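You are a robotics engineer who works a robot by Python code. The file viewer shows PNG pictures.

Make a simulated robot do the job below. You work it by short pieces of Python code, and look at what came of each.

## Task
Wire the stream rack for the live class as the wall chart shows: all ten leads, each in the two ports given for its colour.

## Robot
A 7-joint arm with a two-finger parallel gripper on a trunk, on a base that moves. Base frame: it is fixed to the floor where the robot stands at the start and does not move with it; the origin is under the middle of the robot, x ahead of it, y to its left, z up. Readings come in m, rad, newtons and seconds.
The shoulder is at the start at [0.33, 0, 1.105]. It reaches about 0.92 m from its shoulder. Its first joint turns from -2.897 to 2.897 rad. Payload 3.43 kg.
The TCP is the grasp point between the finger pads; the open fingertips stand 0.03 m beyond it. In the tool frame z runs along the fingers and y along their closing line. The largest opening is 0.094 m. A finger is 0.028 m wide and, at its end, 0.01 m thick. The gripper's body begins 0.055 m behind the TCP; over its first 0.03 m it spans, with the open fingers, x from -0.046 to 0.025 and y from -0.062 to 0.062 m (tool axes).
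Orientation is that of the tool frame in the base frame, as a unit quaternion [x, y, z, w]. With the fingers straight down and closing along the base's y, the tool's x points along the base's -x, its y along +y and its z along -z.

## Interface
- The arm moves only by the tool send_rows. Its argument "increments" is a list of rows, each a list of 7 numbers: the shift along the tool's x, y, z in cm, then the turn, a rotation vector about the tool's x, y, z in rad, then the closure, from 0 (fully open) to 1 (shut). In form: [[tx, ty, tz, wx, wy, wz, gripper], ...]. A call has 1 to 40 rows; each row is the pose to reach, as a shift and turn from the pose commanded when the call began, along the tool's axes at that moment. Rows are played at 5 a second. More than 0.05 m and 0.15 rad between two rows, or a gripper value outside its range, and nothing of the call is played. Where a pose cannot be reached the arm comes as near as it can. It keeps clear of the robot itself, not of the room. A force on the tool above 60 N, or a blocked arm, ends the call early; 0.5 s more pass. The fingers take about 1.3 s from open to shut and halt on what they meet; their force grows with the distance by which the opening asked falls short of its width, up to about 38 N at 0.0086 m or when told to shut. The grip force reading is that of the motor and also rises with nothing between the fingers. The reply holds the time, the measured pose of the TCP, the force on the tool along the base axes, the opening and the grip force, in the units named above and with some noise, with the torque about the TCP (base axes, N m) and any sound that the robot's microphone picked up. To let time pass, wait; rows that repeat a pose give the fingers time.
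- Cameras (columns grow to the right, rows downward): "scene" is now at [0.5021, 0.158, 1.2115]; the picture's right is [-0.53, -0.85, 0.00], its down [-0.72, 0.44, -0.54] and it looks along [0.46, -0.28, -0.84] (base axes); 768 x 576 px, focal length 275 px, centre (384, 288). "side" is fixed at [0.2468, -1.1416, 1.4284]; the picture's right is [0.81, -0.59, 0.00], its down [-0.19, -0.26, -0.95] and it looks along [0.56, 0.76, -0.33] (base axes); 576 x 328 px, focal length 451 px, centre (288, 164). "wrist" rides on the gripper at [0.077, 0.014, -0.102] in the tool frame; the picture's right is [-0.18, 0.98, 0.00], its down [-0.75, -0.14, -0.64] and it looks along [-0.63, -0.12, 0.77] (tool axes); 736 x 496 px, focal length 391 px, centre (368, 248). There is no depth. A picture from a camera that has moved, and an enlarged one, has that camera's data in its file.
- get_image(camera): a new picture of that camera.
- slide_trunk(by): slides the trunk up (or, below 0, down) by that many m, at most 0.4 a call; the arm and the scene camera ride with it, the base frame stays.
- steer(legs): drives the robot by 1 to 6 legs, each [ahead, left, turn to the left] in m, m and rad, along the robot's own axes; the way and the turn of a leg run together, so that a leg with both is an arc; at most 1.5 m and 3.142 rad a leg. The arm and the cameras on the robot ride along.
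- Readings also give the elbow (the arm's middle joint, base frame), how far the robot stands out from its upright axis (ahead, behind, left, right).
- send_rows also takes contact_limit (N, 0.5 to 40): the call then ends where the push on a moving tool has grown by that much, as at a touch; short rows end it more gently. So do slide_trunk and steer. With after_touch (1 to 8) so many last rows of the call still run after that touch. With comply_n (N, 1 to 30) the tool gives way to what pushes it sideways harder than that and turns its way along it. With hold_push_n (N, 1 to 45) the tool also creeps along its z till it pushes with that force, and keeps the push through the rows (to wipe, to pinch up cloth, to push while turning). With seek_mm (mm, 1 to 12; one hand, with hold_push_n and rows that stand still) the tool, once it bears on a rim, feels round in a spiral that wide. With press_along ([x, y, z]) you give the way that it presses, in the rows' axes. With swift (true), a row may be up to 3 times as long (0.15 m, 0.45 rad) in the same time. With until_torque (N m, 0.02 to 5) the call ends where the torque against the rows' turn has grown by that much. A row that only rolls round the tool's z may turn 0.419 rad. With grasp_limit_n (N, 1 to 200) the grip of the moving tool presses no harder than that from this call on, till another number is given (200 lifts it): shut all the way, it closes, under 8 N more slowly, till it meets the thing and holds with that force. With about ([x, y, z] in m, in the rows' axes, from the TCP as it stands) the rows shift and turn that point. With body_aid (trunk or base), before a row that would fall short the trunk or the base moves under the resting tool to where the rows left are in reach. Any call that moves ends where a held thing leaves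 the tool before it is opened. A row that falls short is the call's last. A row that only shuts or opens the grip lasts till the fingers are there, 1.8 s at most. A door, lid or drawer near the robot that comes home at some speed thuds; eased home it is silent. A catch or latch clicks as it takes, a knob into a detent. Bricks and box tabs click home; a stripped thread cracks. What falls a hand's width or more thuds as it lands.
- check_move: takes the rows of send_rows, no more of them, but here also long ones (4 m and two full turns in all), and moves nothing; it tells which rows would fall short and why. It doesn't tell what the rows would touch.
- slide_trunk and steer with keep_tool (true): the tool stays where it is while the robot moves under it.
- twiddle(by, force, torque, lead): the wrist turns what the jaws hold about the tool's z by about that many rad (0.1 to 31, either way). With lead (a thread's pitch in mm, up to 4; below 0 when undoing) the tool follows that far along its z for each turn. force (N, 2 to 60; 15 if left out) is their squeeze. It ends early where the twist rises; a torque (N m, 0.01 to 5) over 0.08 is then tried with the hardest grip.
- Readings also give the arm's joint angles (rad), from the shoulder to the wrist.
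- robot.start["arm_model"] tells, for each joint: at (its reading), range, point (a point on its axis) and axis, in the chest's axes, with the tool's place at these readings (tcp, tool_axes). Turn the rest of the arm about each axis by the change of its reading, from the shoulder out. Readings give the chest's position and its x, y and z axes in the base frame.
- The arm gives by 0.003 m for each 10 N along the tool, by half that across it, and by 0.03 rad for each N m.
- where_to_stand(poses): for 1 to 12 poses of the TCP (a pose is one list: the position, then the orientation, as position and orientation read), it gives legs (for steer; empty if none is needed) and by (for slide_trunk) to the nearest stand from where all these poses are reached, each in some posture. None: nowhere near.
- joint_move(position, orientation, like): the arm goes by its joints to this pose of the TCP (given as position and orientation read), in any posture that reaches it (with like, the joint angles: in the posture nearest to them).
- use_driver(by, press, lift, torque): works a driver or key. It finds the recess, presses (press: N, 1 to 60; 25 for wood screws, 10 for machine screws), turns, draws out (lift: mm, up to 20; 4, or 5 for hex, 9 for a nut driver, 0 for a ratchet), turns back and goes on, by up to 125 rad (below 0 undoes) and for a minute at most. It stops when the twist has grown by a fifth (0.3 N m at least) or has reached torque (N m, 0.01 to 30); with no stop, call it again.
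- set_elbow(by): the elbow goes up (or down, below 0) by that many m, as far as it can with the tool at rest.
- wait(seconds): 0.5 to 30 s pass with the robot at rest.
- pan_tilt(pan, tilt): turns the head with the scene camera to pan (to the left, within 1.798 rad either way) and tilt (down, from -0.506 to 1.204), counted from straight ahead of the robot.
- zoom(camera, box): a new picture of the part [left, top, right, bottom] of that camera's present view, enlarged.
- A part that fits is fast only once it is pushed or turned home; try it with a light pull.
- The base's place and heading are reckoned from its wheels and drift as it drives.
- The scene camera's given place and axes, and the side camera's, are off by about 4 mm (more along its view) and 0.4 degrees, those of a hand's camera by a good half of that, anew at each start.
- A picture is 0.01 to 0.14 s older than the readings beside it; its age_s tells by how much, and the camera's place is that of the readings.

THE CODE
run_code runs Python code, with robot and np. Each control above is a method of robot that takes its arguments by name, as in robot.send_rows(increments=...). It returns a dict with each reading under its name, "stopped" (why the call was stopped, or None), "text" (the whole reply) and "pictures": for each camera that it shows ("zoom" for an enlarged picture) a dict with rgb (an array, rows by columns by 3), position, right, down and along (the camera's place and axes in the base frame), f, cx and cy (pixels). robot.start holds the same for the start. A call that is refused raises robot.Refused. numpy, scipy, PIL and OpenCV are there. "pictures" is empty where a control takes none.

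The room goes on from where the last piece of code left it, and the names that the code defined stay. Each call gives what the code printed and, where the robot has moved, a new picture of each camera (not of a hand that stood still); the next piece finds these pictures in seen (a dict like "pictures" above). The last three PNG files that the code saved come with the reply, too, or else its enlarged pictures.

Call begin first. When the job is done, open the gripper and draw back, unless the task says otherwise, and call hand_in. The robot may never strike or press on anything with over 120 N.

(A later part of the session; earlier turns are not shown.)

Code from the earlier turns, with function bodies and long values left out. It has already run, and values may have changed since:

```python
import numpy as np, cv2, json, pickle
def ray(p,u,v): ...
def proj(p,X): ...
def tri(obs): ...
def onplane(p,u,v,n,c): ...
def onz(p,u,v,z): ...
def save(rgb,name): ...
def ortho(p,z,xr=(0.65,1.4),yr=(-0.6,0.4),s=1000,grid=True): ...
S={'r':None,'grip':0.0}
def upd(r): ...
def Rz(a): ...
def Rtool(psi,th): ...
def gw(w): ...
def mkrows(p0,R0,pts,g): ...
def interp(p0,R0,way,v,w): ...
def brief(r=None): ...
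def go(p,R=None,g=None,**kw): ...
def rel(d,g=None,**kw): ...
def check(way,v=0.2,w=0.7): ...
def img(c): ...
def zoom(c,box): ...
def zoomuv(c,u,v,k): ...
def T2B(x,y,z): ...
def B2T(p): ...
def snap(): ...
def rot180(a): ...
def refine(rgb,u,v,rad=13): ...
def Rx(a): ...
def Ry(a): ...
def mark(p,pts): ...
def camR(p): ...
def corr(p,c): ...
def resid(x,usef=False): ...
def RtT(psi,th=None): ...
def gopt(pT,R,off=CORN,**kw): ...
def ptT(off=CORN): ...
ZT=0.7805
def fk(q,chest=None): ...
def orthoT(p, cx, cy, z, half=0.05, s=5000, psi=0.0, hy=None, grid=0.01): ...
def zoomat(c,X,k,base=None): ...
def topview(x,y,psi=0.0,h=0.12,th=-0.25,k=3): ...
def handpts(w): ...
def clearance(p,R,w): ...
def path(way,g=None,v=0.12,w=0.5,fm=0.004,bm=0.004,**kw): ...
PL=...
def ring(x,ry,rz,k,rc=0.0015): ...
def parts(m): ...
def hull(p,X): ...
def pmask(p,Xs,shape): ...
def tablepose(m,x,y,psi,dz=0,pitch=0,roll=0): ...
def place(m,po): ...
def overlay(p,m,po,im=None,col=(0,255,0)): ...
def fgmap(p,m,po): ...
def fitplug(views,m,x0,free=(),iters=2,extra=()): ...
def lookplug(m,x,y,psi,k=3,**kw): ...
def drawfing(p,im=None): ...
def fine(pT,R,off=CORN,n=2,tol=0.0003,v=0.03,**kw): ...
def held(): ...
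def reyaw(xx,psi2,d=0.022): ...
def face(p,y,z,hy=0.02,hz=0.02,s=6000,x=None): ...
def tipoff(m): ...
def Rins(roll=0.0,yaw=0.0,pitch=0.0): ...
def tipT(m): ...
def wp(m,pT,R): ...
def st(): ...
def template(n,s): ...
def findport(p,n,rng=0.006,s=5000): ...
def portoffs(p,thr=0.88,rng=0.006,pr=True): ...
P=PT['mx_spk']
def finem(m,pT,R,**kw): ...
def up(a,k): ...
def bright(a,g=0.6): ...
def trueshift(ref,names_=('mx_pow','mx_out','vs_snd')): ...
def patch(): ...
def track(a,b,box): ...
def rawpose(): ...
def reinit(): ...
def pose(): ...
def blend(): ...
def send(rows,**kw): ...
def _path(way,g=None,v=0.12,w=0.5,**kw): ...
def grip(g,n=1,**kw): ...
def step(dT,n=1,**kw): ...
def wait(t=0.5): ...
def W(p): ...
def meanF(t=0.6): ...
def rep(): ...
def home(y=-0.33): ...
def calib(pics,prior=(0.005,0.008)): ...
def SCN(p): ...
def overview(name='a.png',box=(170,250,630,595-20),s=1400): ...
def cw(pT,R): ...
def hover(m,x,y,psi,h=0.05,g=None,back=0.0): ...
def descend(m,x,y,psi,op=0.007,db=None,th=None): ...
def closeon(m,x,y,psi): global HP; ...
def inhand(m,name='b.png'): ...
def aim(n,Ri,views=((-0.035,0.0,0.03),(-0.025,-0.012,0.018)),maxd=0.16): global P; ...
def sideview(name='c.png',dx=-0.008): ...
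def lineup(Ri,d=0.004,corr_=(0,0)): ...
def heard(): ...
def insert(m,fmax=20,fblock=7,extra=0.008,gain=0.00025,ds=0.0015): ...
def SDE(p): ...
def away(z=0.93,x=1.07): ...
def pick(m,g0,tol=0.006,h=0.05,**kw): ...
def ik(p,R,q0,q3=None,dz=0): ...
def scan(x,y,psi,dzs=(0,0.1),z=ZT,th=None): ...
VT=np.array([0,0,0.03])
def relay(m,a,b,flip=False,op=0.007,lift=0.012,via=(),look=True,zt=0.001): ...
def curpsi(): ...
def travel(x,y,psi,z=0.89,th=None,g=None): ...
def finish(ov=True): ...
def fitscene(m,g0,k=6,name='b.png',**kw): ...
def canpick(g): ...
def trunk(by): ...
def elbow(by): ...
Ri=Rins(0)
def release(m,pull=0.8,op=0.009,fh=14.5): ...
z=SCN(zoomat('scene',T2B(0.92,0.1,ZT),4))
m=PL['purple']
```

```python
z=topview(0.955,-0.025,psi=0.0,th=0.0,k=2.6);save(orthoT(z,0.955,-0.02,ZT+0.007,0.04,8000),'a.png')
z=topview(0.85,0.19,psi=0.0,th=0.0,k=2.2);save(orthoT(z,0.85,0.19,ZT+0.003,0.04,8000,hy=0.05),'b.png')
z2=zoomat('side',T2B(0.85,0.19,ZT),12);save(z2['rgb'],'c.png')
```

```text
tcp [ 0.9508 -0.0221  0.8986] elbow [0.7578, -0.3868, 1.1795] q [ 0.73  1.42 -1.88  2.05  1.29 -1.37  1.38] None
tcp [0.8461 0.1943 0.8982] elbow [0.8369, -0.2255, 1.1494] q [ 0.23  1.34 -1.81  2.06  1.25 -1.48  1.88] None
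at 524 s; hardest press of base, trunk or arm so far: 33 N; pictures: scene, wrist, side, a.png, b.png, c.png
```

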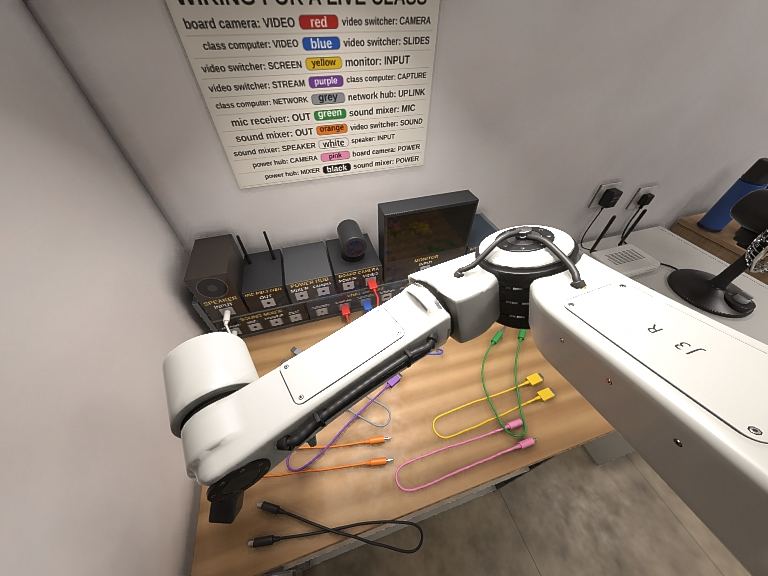

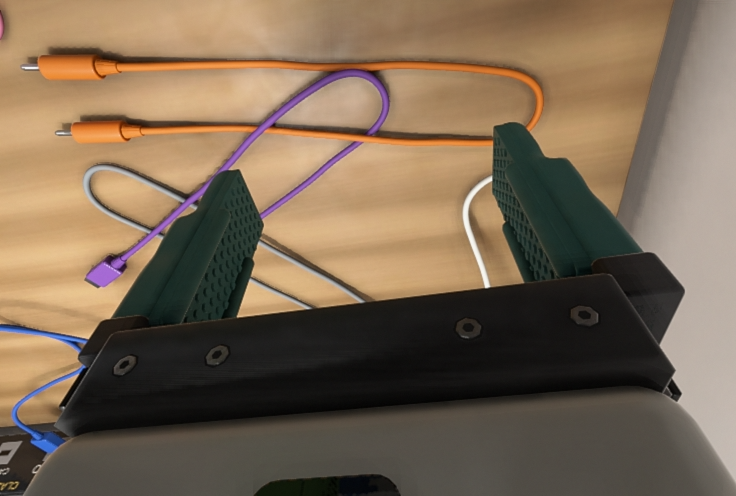

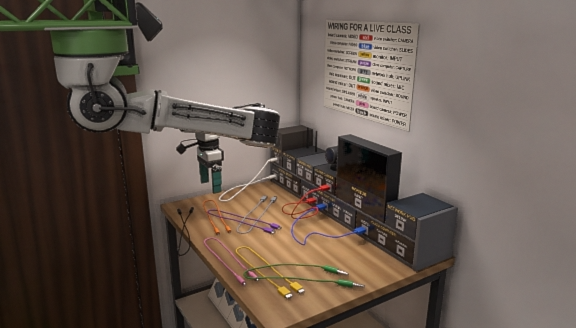

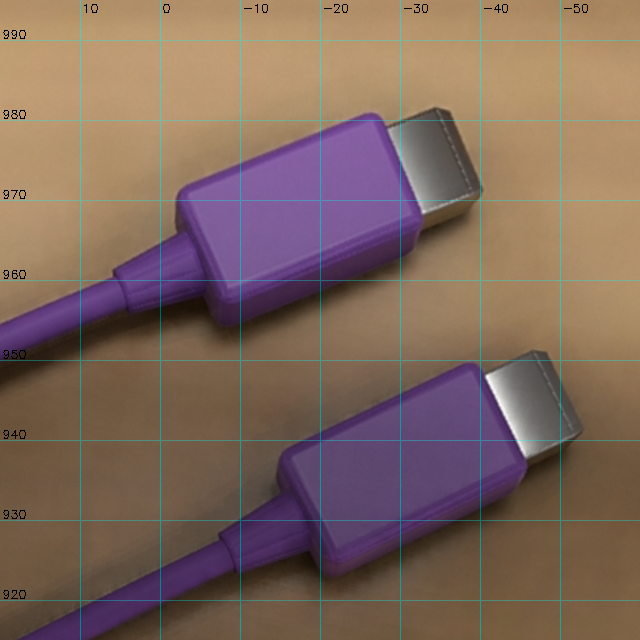

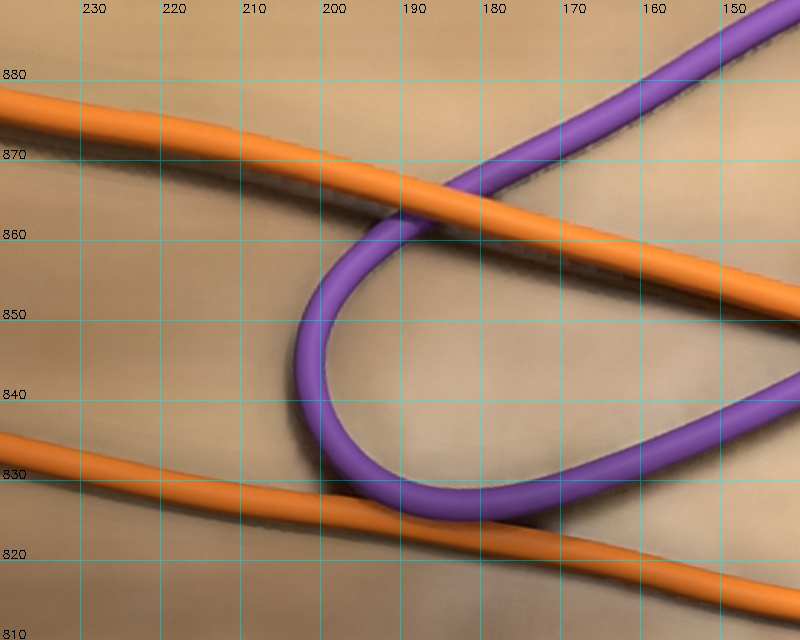

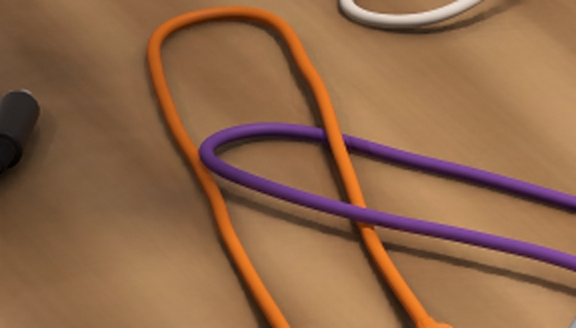

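```python
PL['purple'].update(L=.027,w=.016,t=.009,tl=.009)
def pinch(x,y,psi,z=0.0008,op=0.016,th=None):
    R=RtT(psi,th)
    gopt([x,y,ZT+0.05],R,g=gw(op));gopt([x,y,ZT+0.02],R,v=0.06)
    r=gopt([x,y,ZT+z],R,v=0.012,contact_limit=2,fm=-1);print('down',ptT()[2]-ZT,bool(r['stopped']));wait()
    save(rot180(zoomat('wrist',T2B(x,y,ZT+0.005),3)['rgb']),'a.png')
    r=grip(0.995,2);print('w',r['gripper_width']);return R
R=pinch(0.838,0.200,0.0)
if S['r']['gripper_width']>0.001:
    path([cw([0.832,0.205,ZT+0.02],R),cw([0.82,0.225,ZT+0.10],R)],v=0.05,fm=-1);wait()
    z2=zoomat('side',T2B(0.88,0.1,ZT+0.04),4.5);save(z2['rgb'],'c.png')
```

```text
down 0.0007034533675663868 False
w 0.0021
at 534 s; hardest press of base, trunk or arm so far: 33 N; pictures: scene, wrist, side, a.png, c.png
```

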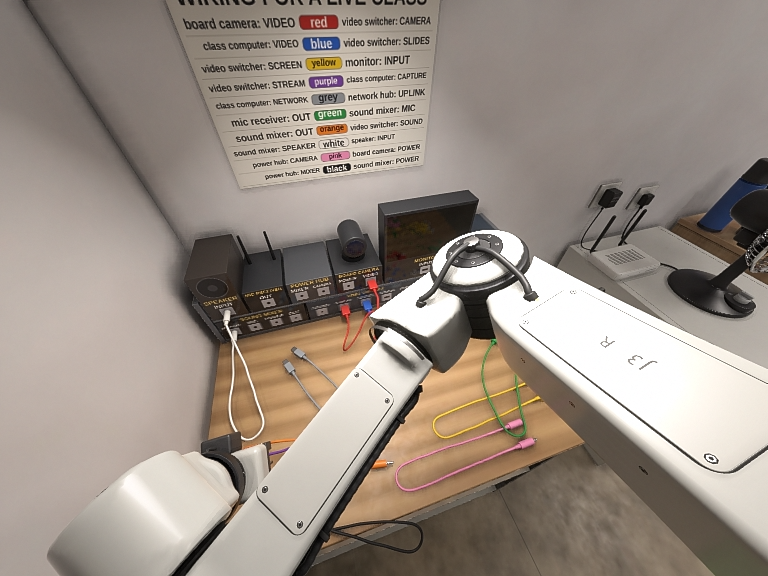

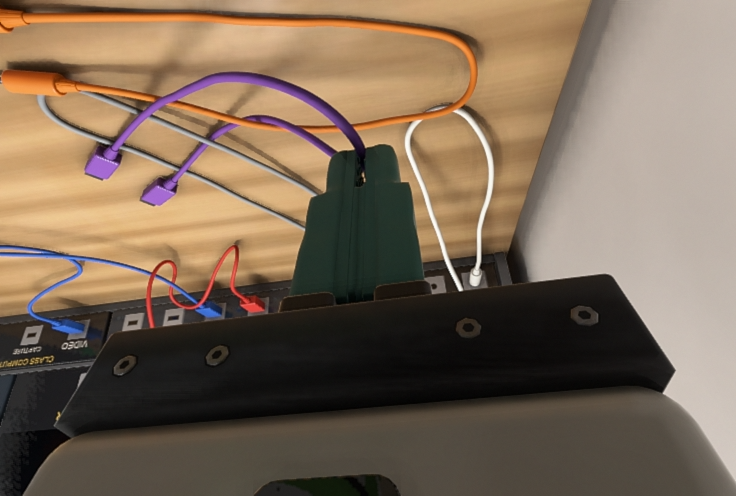

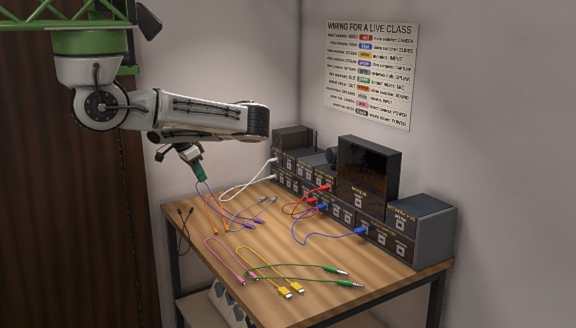

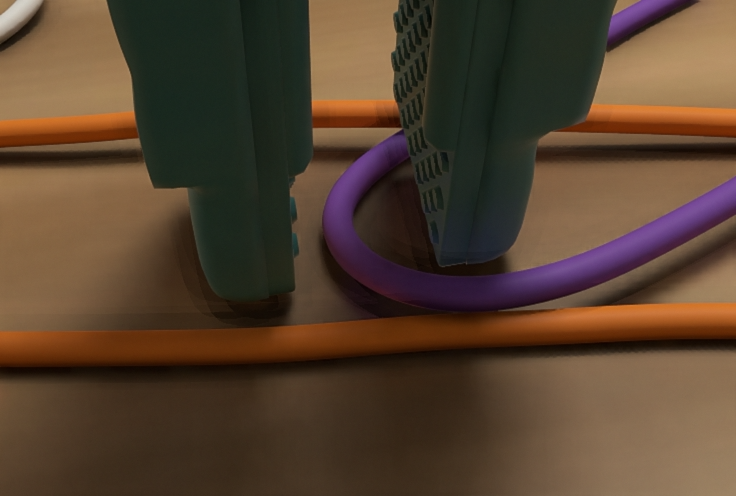

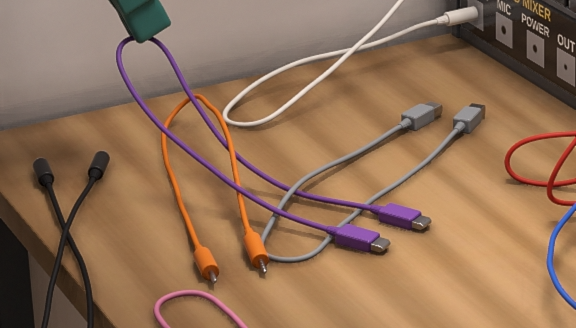

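```python
R=RtT(0,0.1)
path([cw([0.82,0.215,ZT+0.17],R)],v=0.04,w=0.2);trunk(0.13)
z2=zoomat('side',T2B(0.88,0.1,ZT+0.08),4);save(z2['rgb'],'a.png')
path([cw([0.82,0.215,ZT+0.25],R)],v=0.04);wait()
z2=zoomat('side',T2B(0.88,0.1,ZT+0.08),4);save(z2['rgb'],'c.png');brief();st()
```

```text
None [0.4821, -0.1483, 1.3715] [-0.569, 0.041]
p [0.8463 0.1395 1.061 ] F [-1.0, -0.4, -0.1] M [-0.04, -0.04, -0.03] w 0.0021 gf 38.5 q [ 0.17  1.33 -1.76  2.13  1.18 -1.58  2.  ] stop None mean force: [0.1, -0.14, -0.32] | hardest press of base, trunk or arm so far: 33 N | stops so far: 1
elbowT [ 0.8542 -0.1269  1.2796] chest z 1.3735
at 542 s; hardest press of base, trunk or arm so far: 33 N; pictures: scene, wrist, side, a.png, c.png
```

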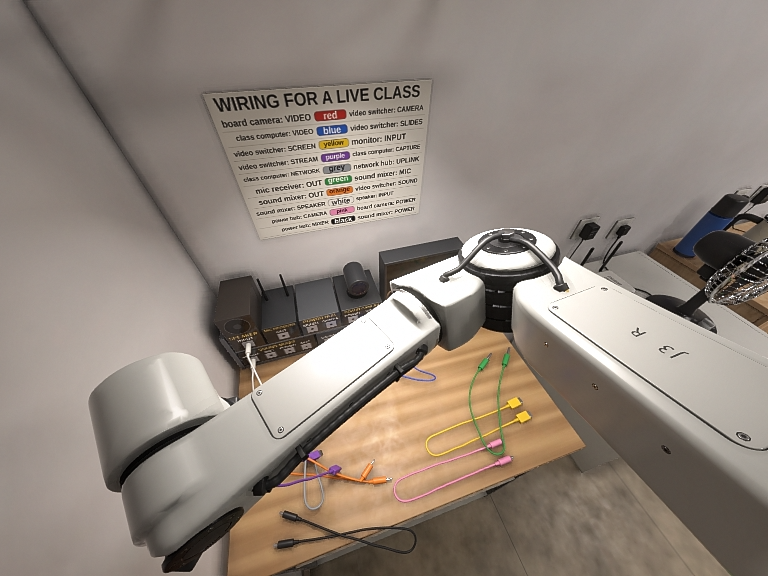

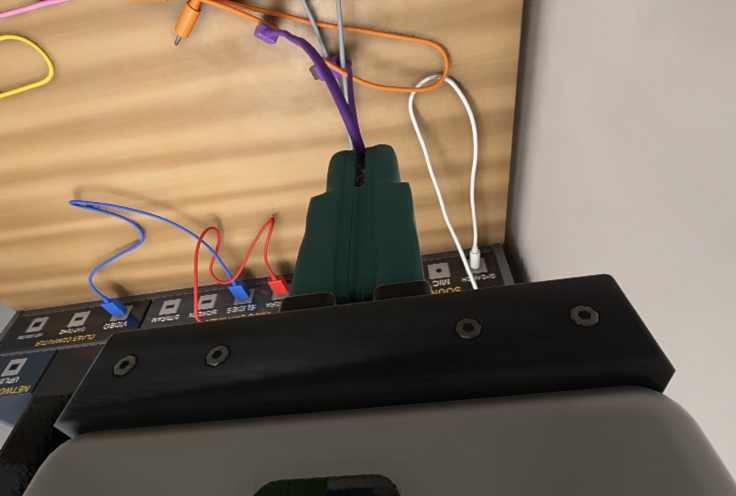

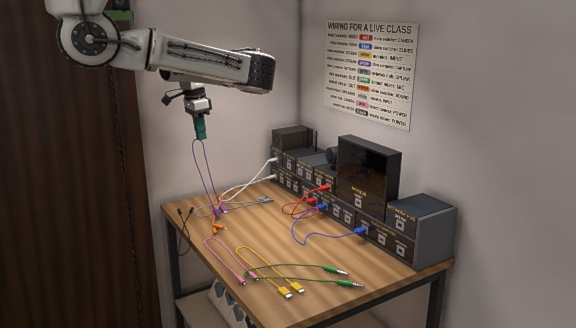

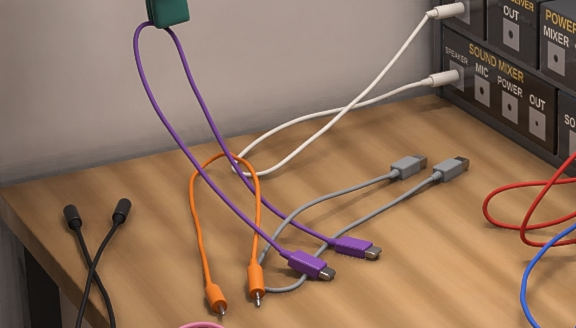

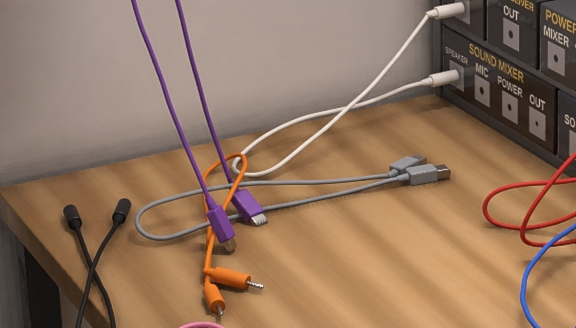

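```python
path([cw([0.835,0.205,ZT+0.29],R)],v=0.03);wait()
z2=zoomat('side',T2B(0.88,0.12,ZT+0.05),5);save(z2['rgb'],'a.png')
path([cw([0.84,0.2,ZT+0.33],R)],v=0.03);wait(1)
z2=zoomat('side',T2B(0.88,0.12,ZT+0.05),5);save(z2['rgb'],'c.png');brief();st()
```

```text
p [0.8647 0.1228 1.1406] F [-0.1, 0.6, -0.6] M [-0.03, -0.03, 0.03] w 0.0021 gf 38.6 q [ 0.22  1.45 -1.6   2.17  1.36 -1.65  1.96] stop None mean force: [-0.11, 0.16, -0.29] | hardest press of base, trunk or arm so far: 33 N | stops so far: 1
elbowT [ 0.8623 -0.1435  1.3279] chest z 1.3743
at 549 s; hardest press of base, trunk or arm so far: 33 N; pictures: scene, wrist, side, a.png, c.png
```

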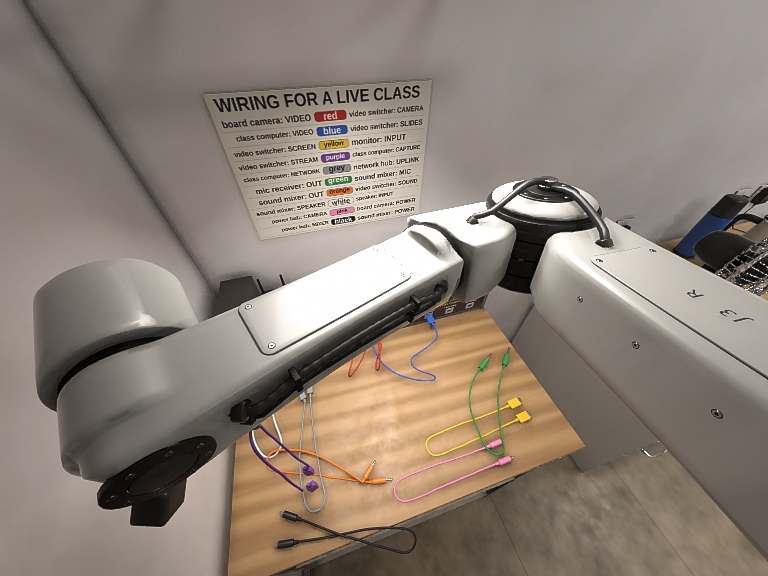

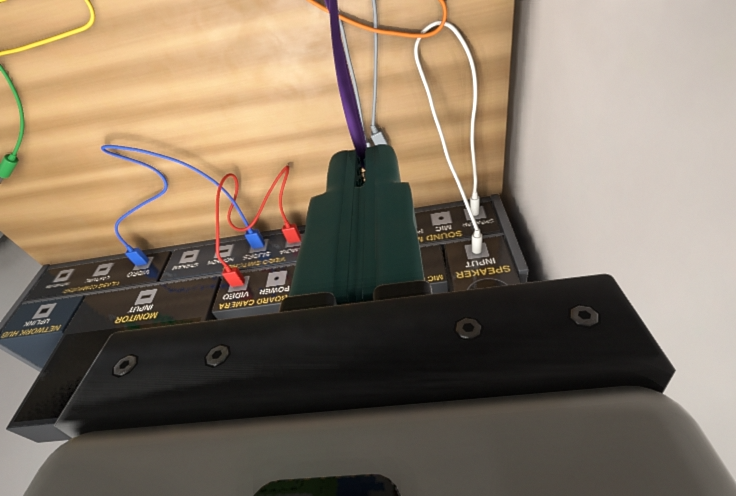

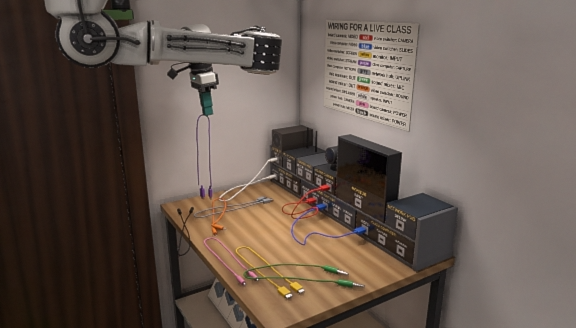

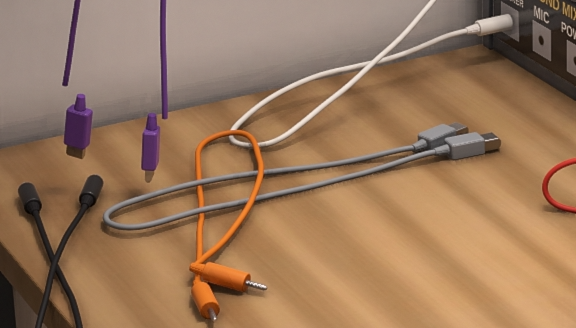

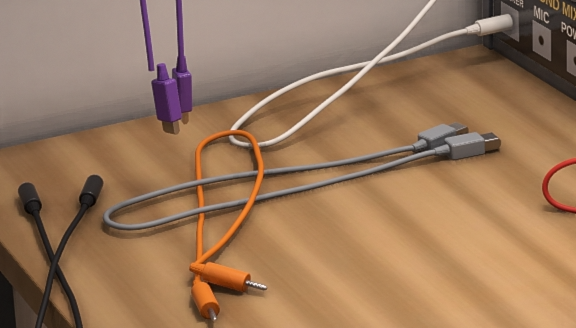

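```python
path([cw([0.905,-0.15,ZT+0.33],R)],v=0.07);wait(4)
z2=zoomat('side',T2B(0.905,-0.15,ZT+0.04),6);save(z2['rgb'],'a.png')
path([cw([0.905,-0.15,ZT+0.30],R),cw([0.905,-0.10,ZT+0.255],R),cw([0.905,-0.03,ZT+0.19],R)],v=0.05);wait()
trunk(-0.13)
z2=zoomat('side',T2B(0.905,-0.13,ZT+0.03),6);save(z2['rgb'],'b.png')
```

```text
None [0.4821, -0.1482, 1.2513] [-0.443, 0.167]
at 569 s; hardest press of base, trunk or arm so far: 33 N; pictures: scene, wrist, side, a.png, b.png
```

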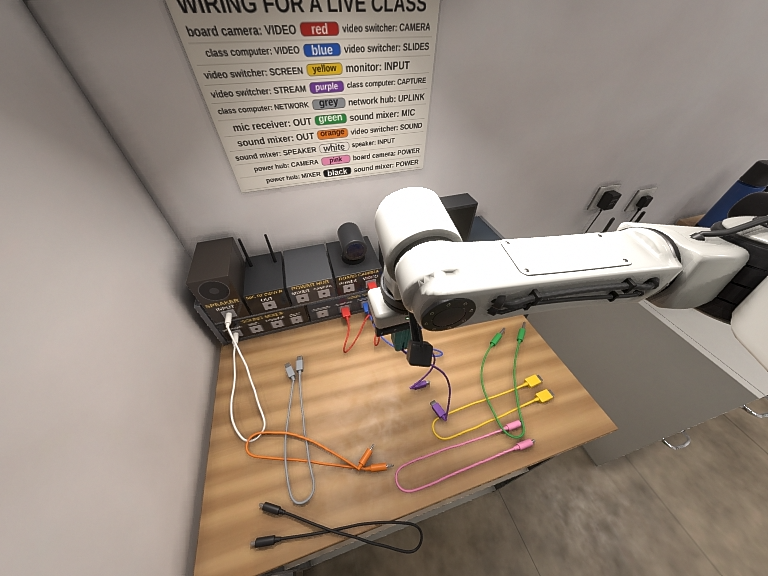

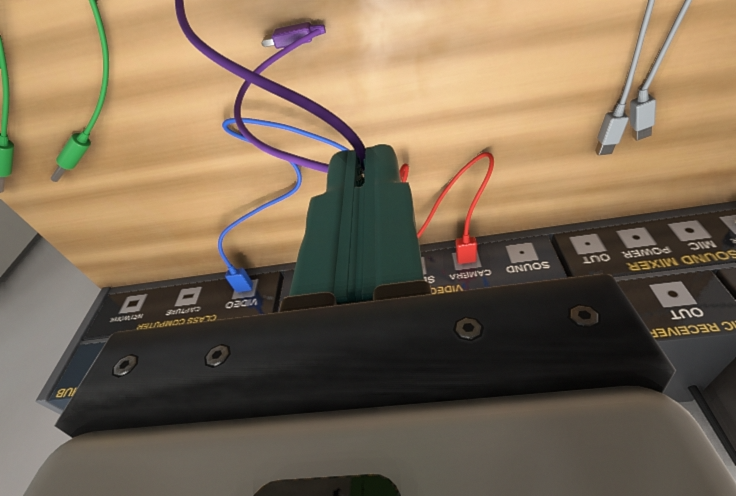

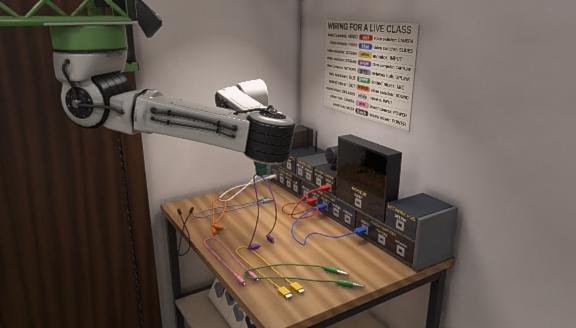

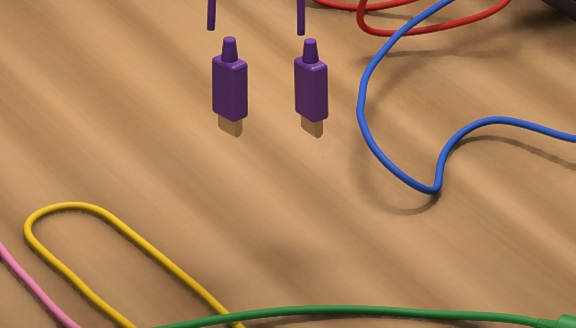

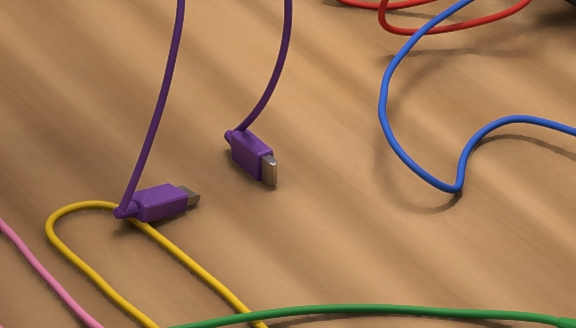

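```python
path([cw([0.91,0.05,ZT+0.13],R),cw([0.915,0.13,ZT+0.08],R),cw([0.915,0.215,ZT+0.06],R)],v=0.05);wait()
z2=zoomat('side',T2B(0.905,-0.05,ZT+0.01),6);save(z2['rgb'],'b.png')
```

```text
at 576 s; hardest press of base, trunk or arm so far: 33 N; pictures: scene, wrist, side, b.png
```

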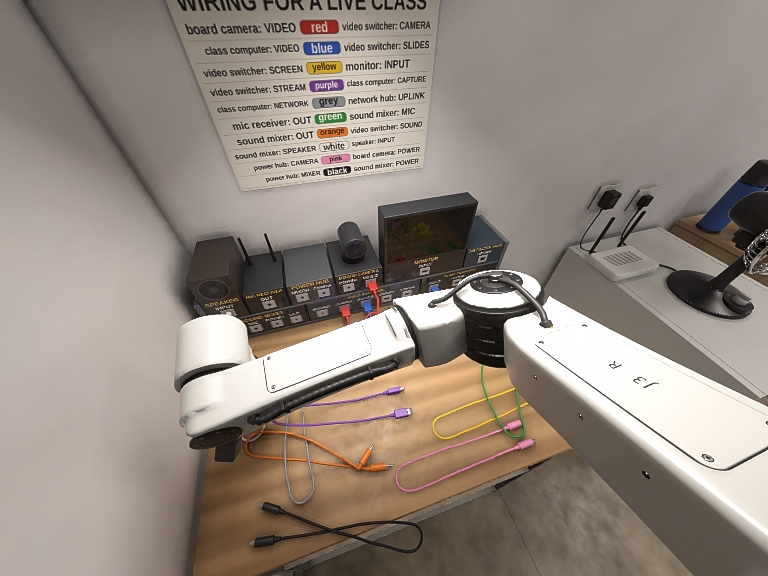

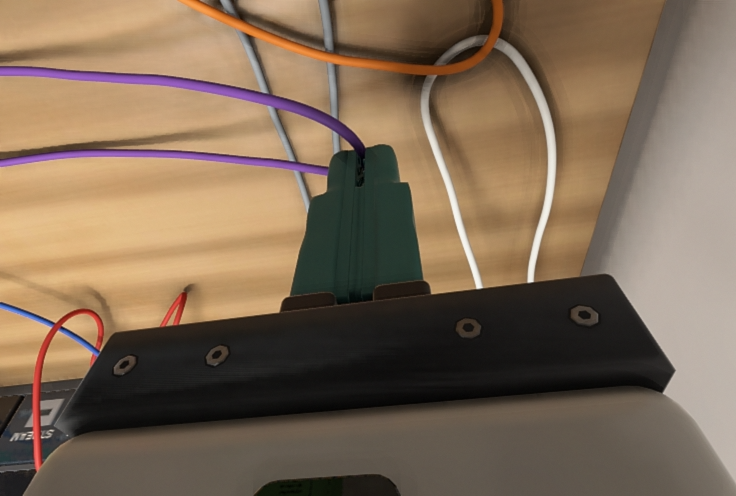

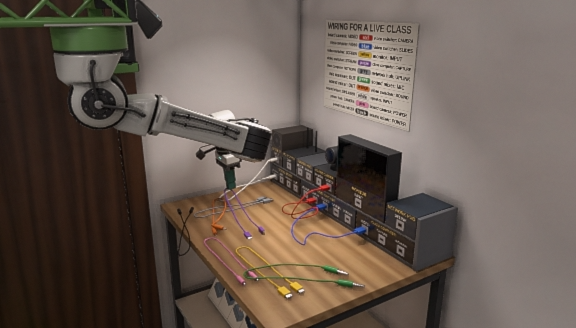

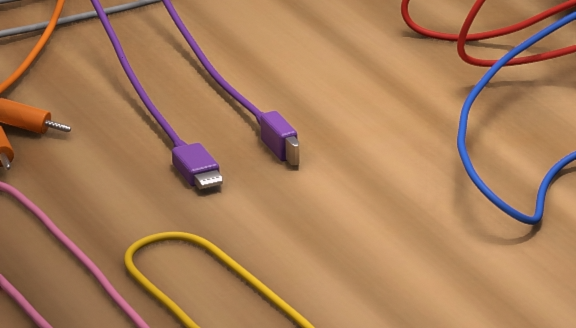

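```python
gopt([0.92,0.215,ZT+0.006],R,v=0.025,contact_limit=3,fm=-1);grip(gw(0.018),2)
gopt([0.92,0.213,ZT+0.07],R,v=0.06,fm=-1);home();overview()
z2=zoomat('side',T2B(0.89,-0.03,ZT+0.01),8);save(z2['rgb'],'b.png')
```

```text
at 585 s; hardest press of base, trunk or arm so far: 33 N; pictures: scene, wrist, side, a.png, b.png
```

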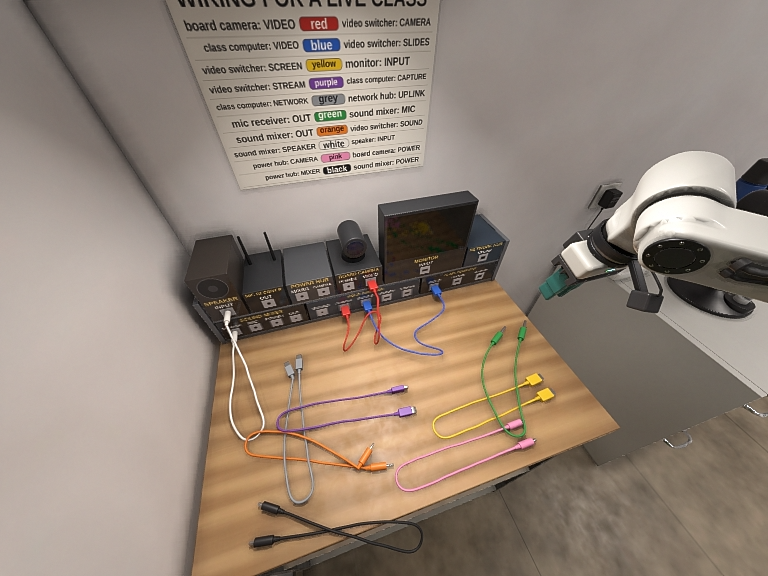

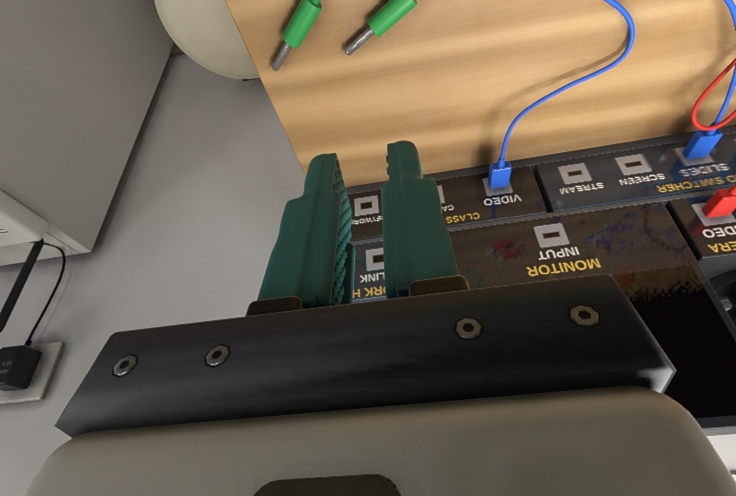

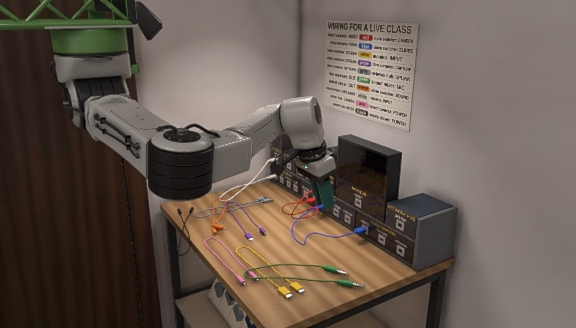

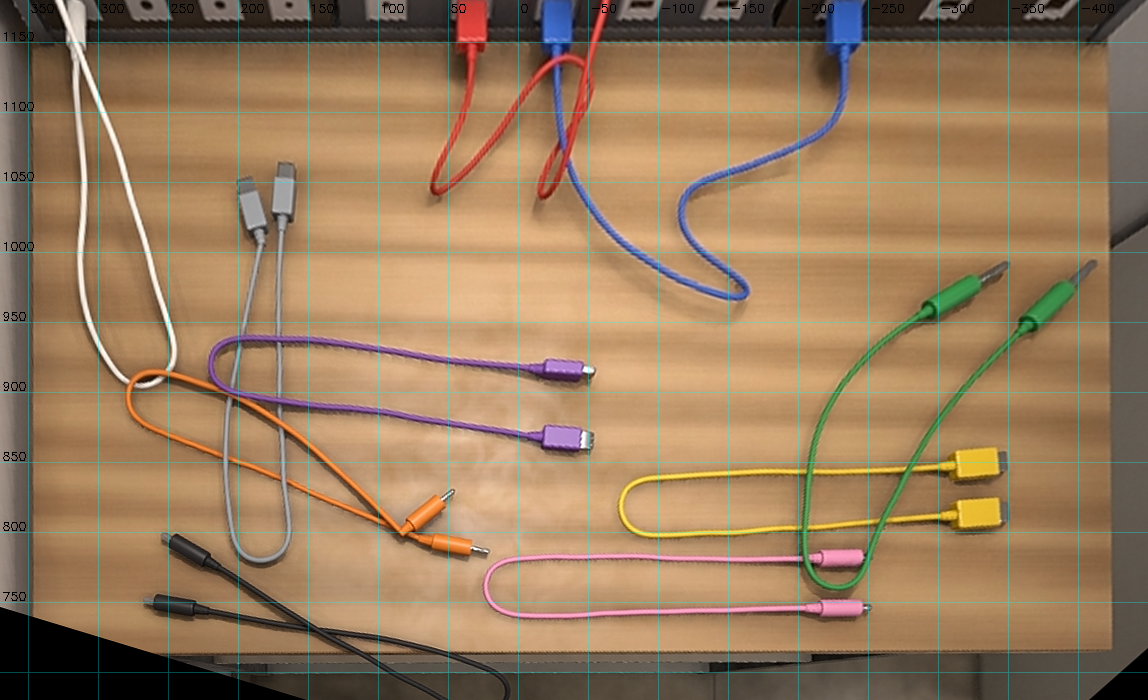

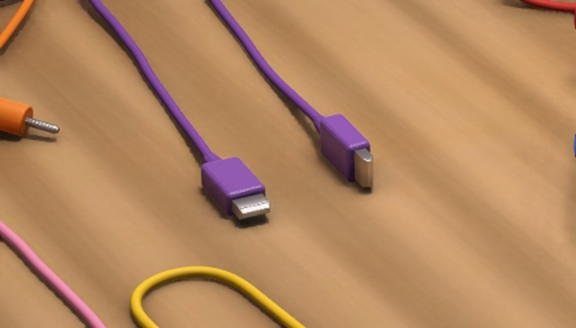

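```python
def topple(m,g0,side):
    me=dict(m,w=m['t'],t=m['w'],tw=m['tt'],tt=m['tw'])
    xx=fitscene(me,g0,name='a.png')
    ax=np.array([np.cos(xx[2]),np.sin(xx[2])]);lf=np.array([-ax[1],ax[0]])*side;c=xx[:2]-ax*m['L']/2
    h=(xx[2]+np.pi/2)%np.pi-np.pi/2
    R=RtT(h,0.0);zt=ZT+me['t']-0.004;s0=0.011+me['w']/2
    travel(*(c-lf*(s0+0.005)),h,th=0.0,g=0.99)
    gopt([*(c-lf*(s0+0.005)),ZT+0.04],R,VT)
    r=gopt([*(c-lf*(s0+0.005)),zt],R,VT,v=0.03,contact_limit=3);assert not r['stopped']
    gopt([*(c-lf*(s0-me['t']*0.8)),zt],R,VT,v=0.02,contact_limit=3)
    gopt([*(c-lf*(s0-me['t']*0.95)),zt-0.002],R,VT,v=0.02,contact_limit=3);wait()
    gopt([*(c-lf*0.004),ZT+0.085],R,VT,g=gw(0.06));wait()
    z=W(img('wrist'));save(orthoT(z,*c,ZT+0.007,0.05,5000,hy=0.06),'b.png')
topple(m,(0.9155,-0.044,-1.62),+1)
```

```text
scene fit [ 0.9129 -0.0447 -1.6474]
at 595 s; hardest press of base, trunk or arm so far: 33 N; pictures: scene, wrist, side, a.png, b.png
```

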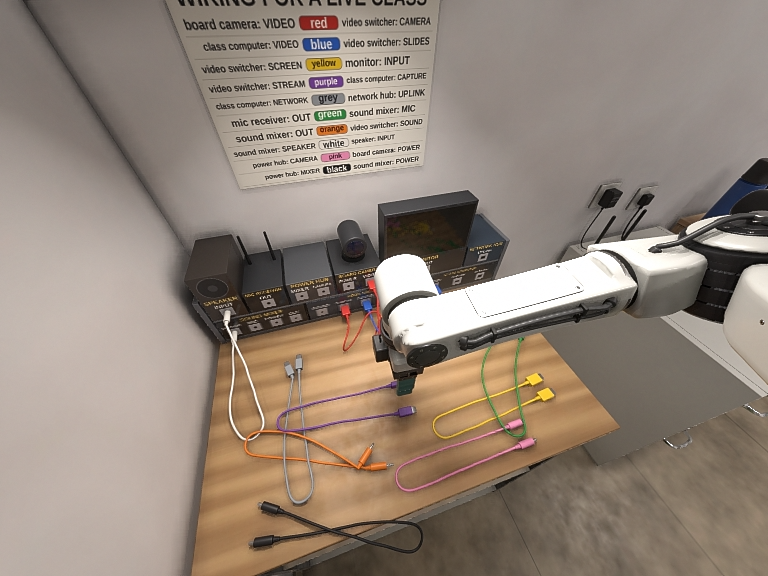

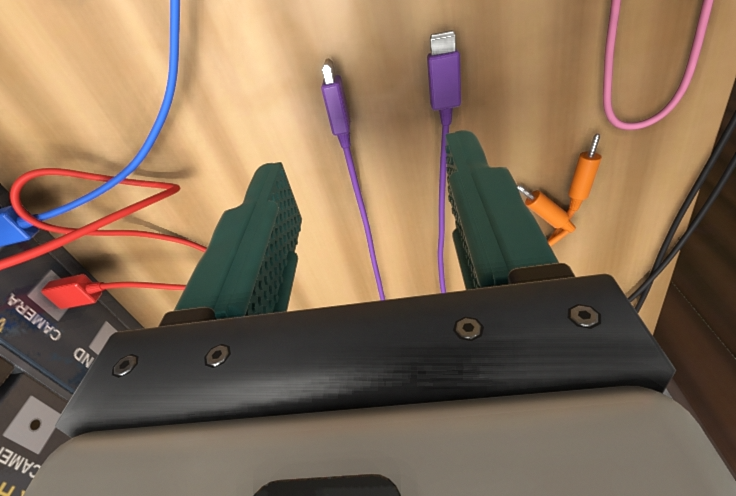

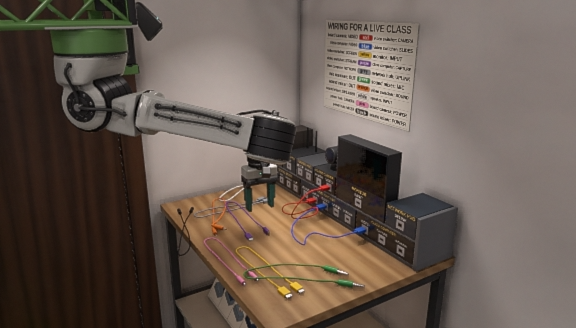

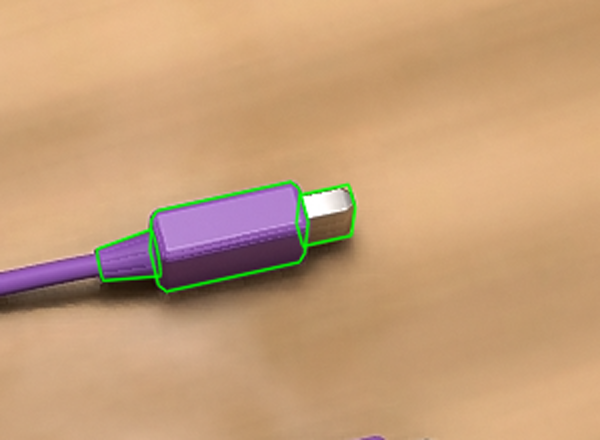

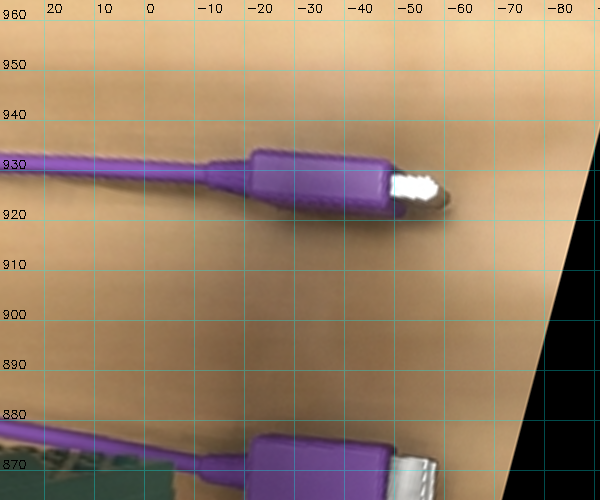

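```python
def topple(m,g0,side,look=True):
    me=dict(m,w=m['t'],t=m['w'],tw=m['tt'],tt=m['tw'])
    xx=lookplug(me,*g0)[0] if look else np.array(g0)
    ax=np.array([np.cos(xx[2]),np.sin(xx[2])]);lf=np.array([-ax[1],ax[0]])*side;c=xx[:2]-ax*m['L']/2
    h=curpsi();h=xx[2]+np.pi*np.round((h-xx[2])/np.pi)
    R=RtT(h,0.0);zt=ZT+me['t']-0.006;s0=0.0095+me['w']/2
    gopt([*(c-lf*(s0+0.005)),ZT+0.04],R,VT,g=0.99);grip(0.99)
    r=gopt([*(c-lf*(s0+0.005)),zt],R,VT,v=0.03,contact_limit=3);assert not r['stopped']
    f=lambda d,z:(T2B(*(c-lf*(s0-d)),zt+z)-R@VT,R)
    path([f(-0.001,0),f(0.009,0.005),f(0.017,0.003)],v=0.02,contact_limit=3);wait()
    gopt([*(c+lf*0.008),ZT+0.085],R,VT,g=gw(0.06));wait()
    z=W(img('wrist'));save(orthoT(z,*c,ZT+0.007,0.05,5000,hy=0.06),'b.png')
topple(m,(0.926,-0.050,-1.63),+1)
```

```text
plug [ 0.9259 -0.051  -1.6463]
at 602 s; hardest press of base, trunk or arm so far: 33 N; pictures: scene, wrist, side, a.png, b.png
```

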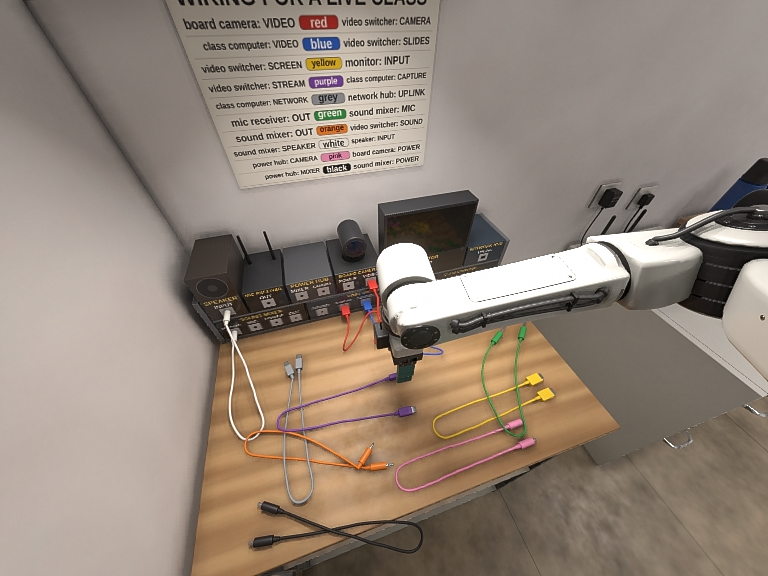

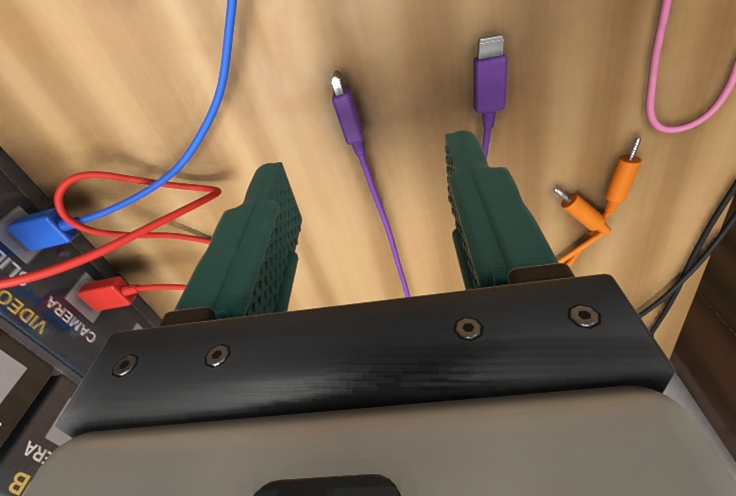

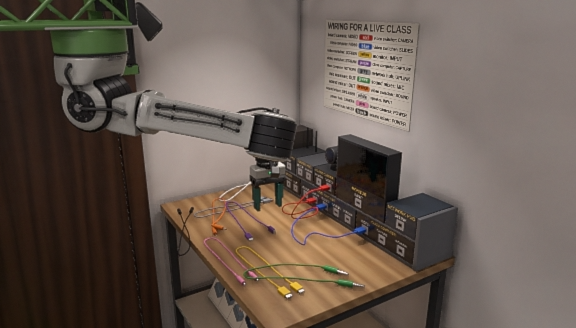

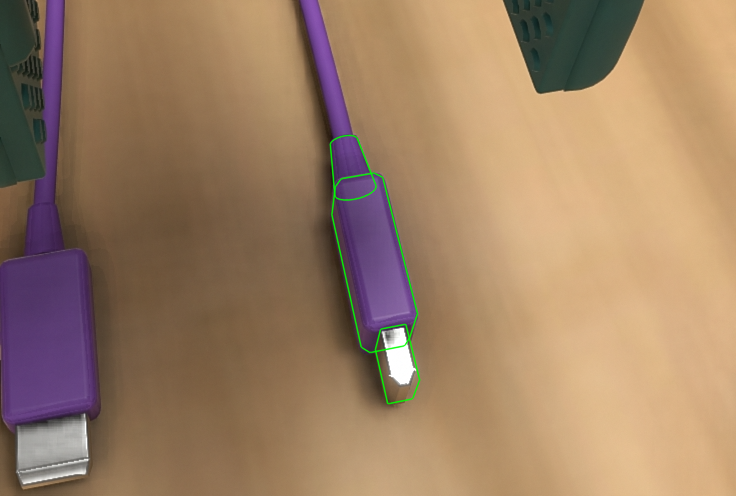

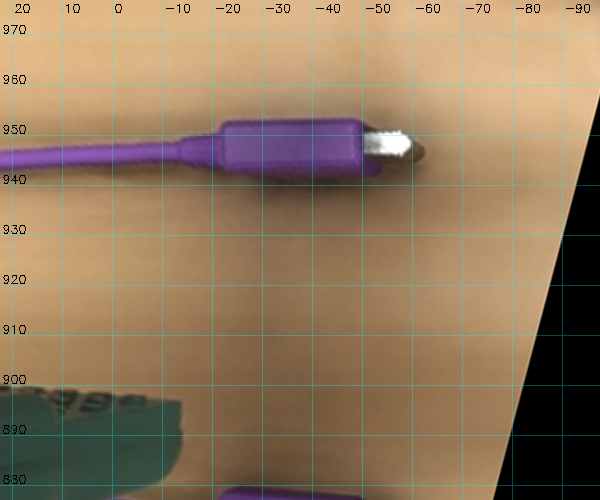

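```python
topple(m,(0.9475,-0.051,-1.56),-1)
```

```text
plug [ 0.9473 -0.052  -1.5454]
at 609 s; hardest press of base, trunk or arm so far: 33 N; pictures: scene, wrist, side, a.png, b.png
```

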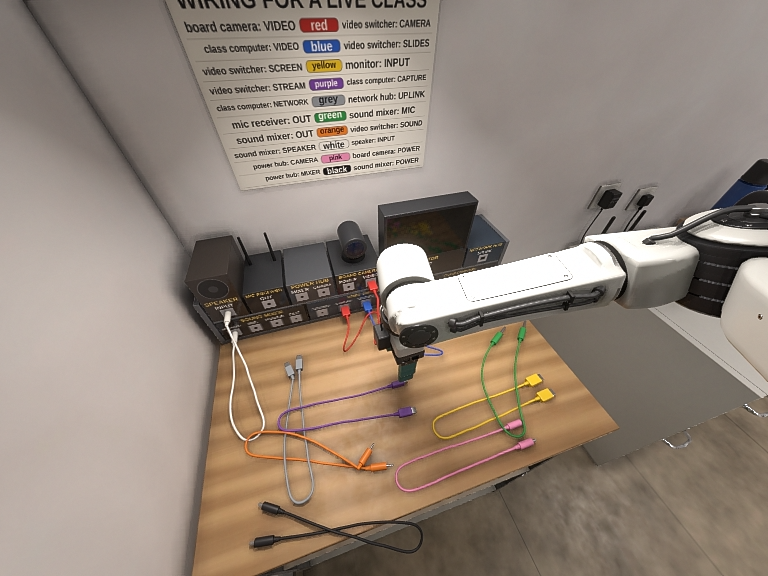

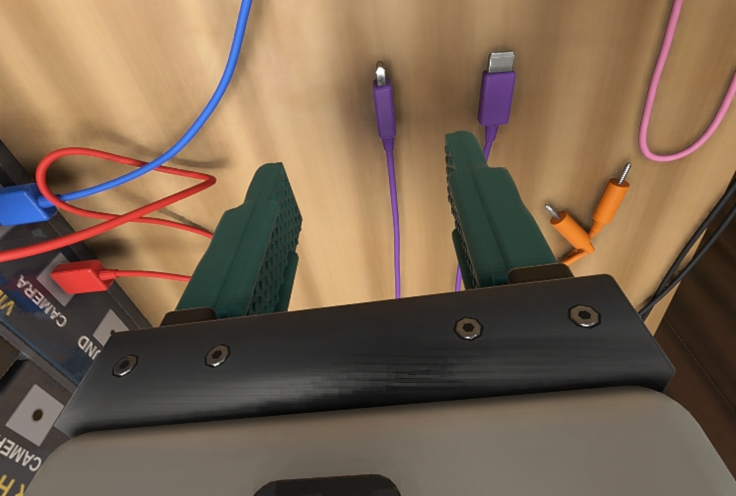

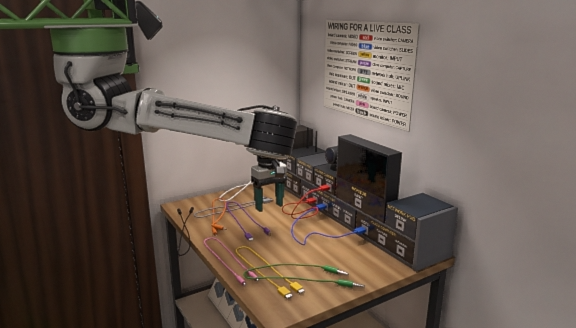

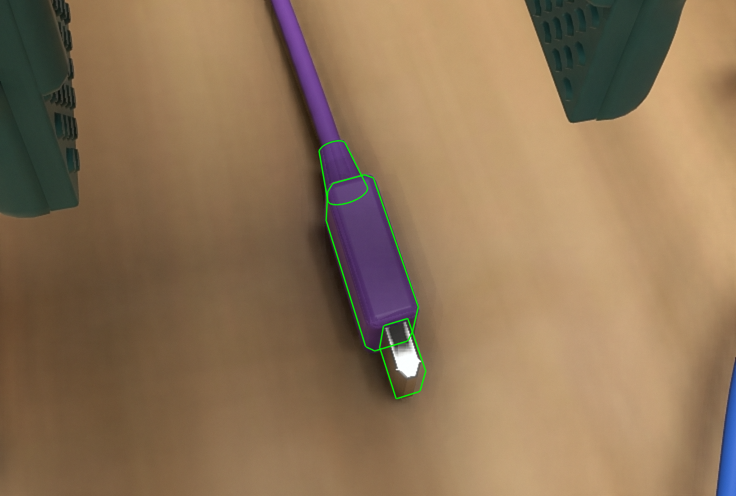

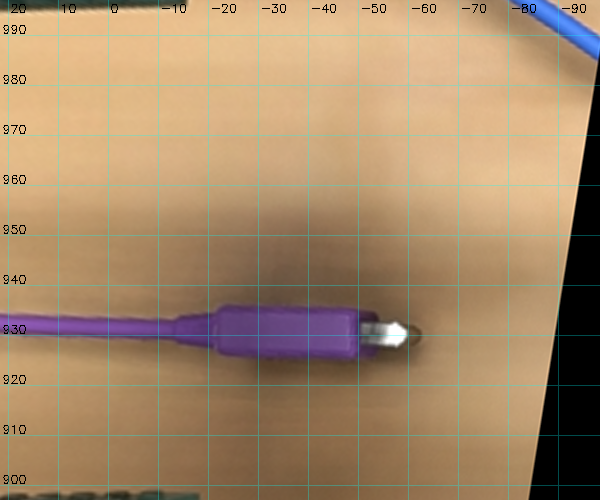

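```python
me=dict(m,w=m['t'],t=m['w'],tw=m['tt'],tt=m['tw'])
xx=lookplug(me,0.9305,-0.051,-1.58)[0];side=1
ax=np.array([np.cos(xx[2]),np.sin(xx[2])]);lf=np.array([-ax[1],ax[0]])*side;c=xx[:2]-ax*m['L']/2
R=RtT(xx[2]+np.pi,0.0);zt=ZT+0.011;s0=0.0095+me['w']/2
gopt([*(c-lf*(s0+0.005)),ZT+0.04],R,VT,g=0.99);grip(0.99)
r=gopt([*(c-lf*(s0+0.005)),zt],R,VT,v=0.03,contact_limit=3)
ims=[]
for d,z in [(-0.002,0),(0.002,0.002),(0.006,0.004),(0.011,0.004)]:
    gopt([*(c-lf*(s0-d)),zt+z],R,VT,v=0.02);wait()
    ims.append(zoomat('wrist',T2B(*(c+ax*0.012+lf*d),ZT+0.008),6)['rgb'][::2,::2][::-1,::-1])
save(np.vstack([np.hstack(ims[:2]),np.hstack(ims[2:])]),'b.png')
save(zoomat('side',T2B(*c,ZT+0.008),14)['rgb'],'c.png')
```

```text
plug [ 0.9298 -0.0525 -1.6009]
at 617 s; hardest press of base, trunk or arm so far: 33 N; pictures: scene, wrist, side, a.png, b.png, c.png
```

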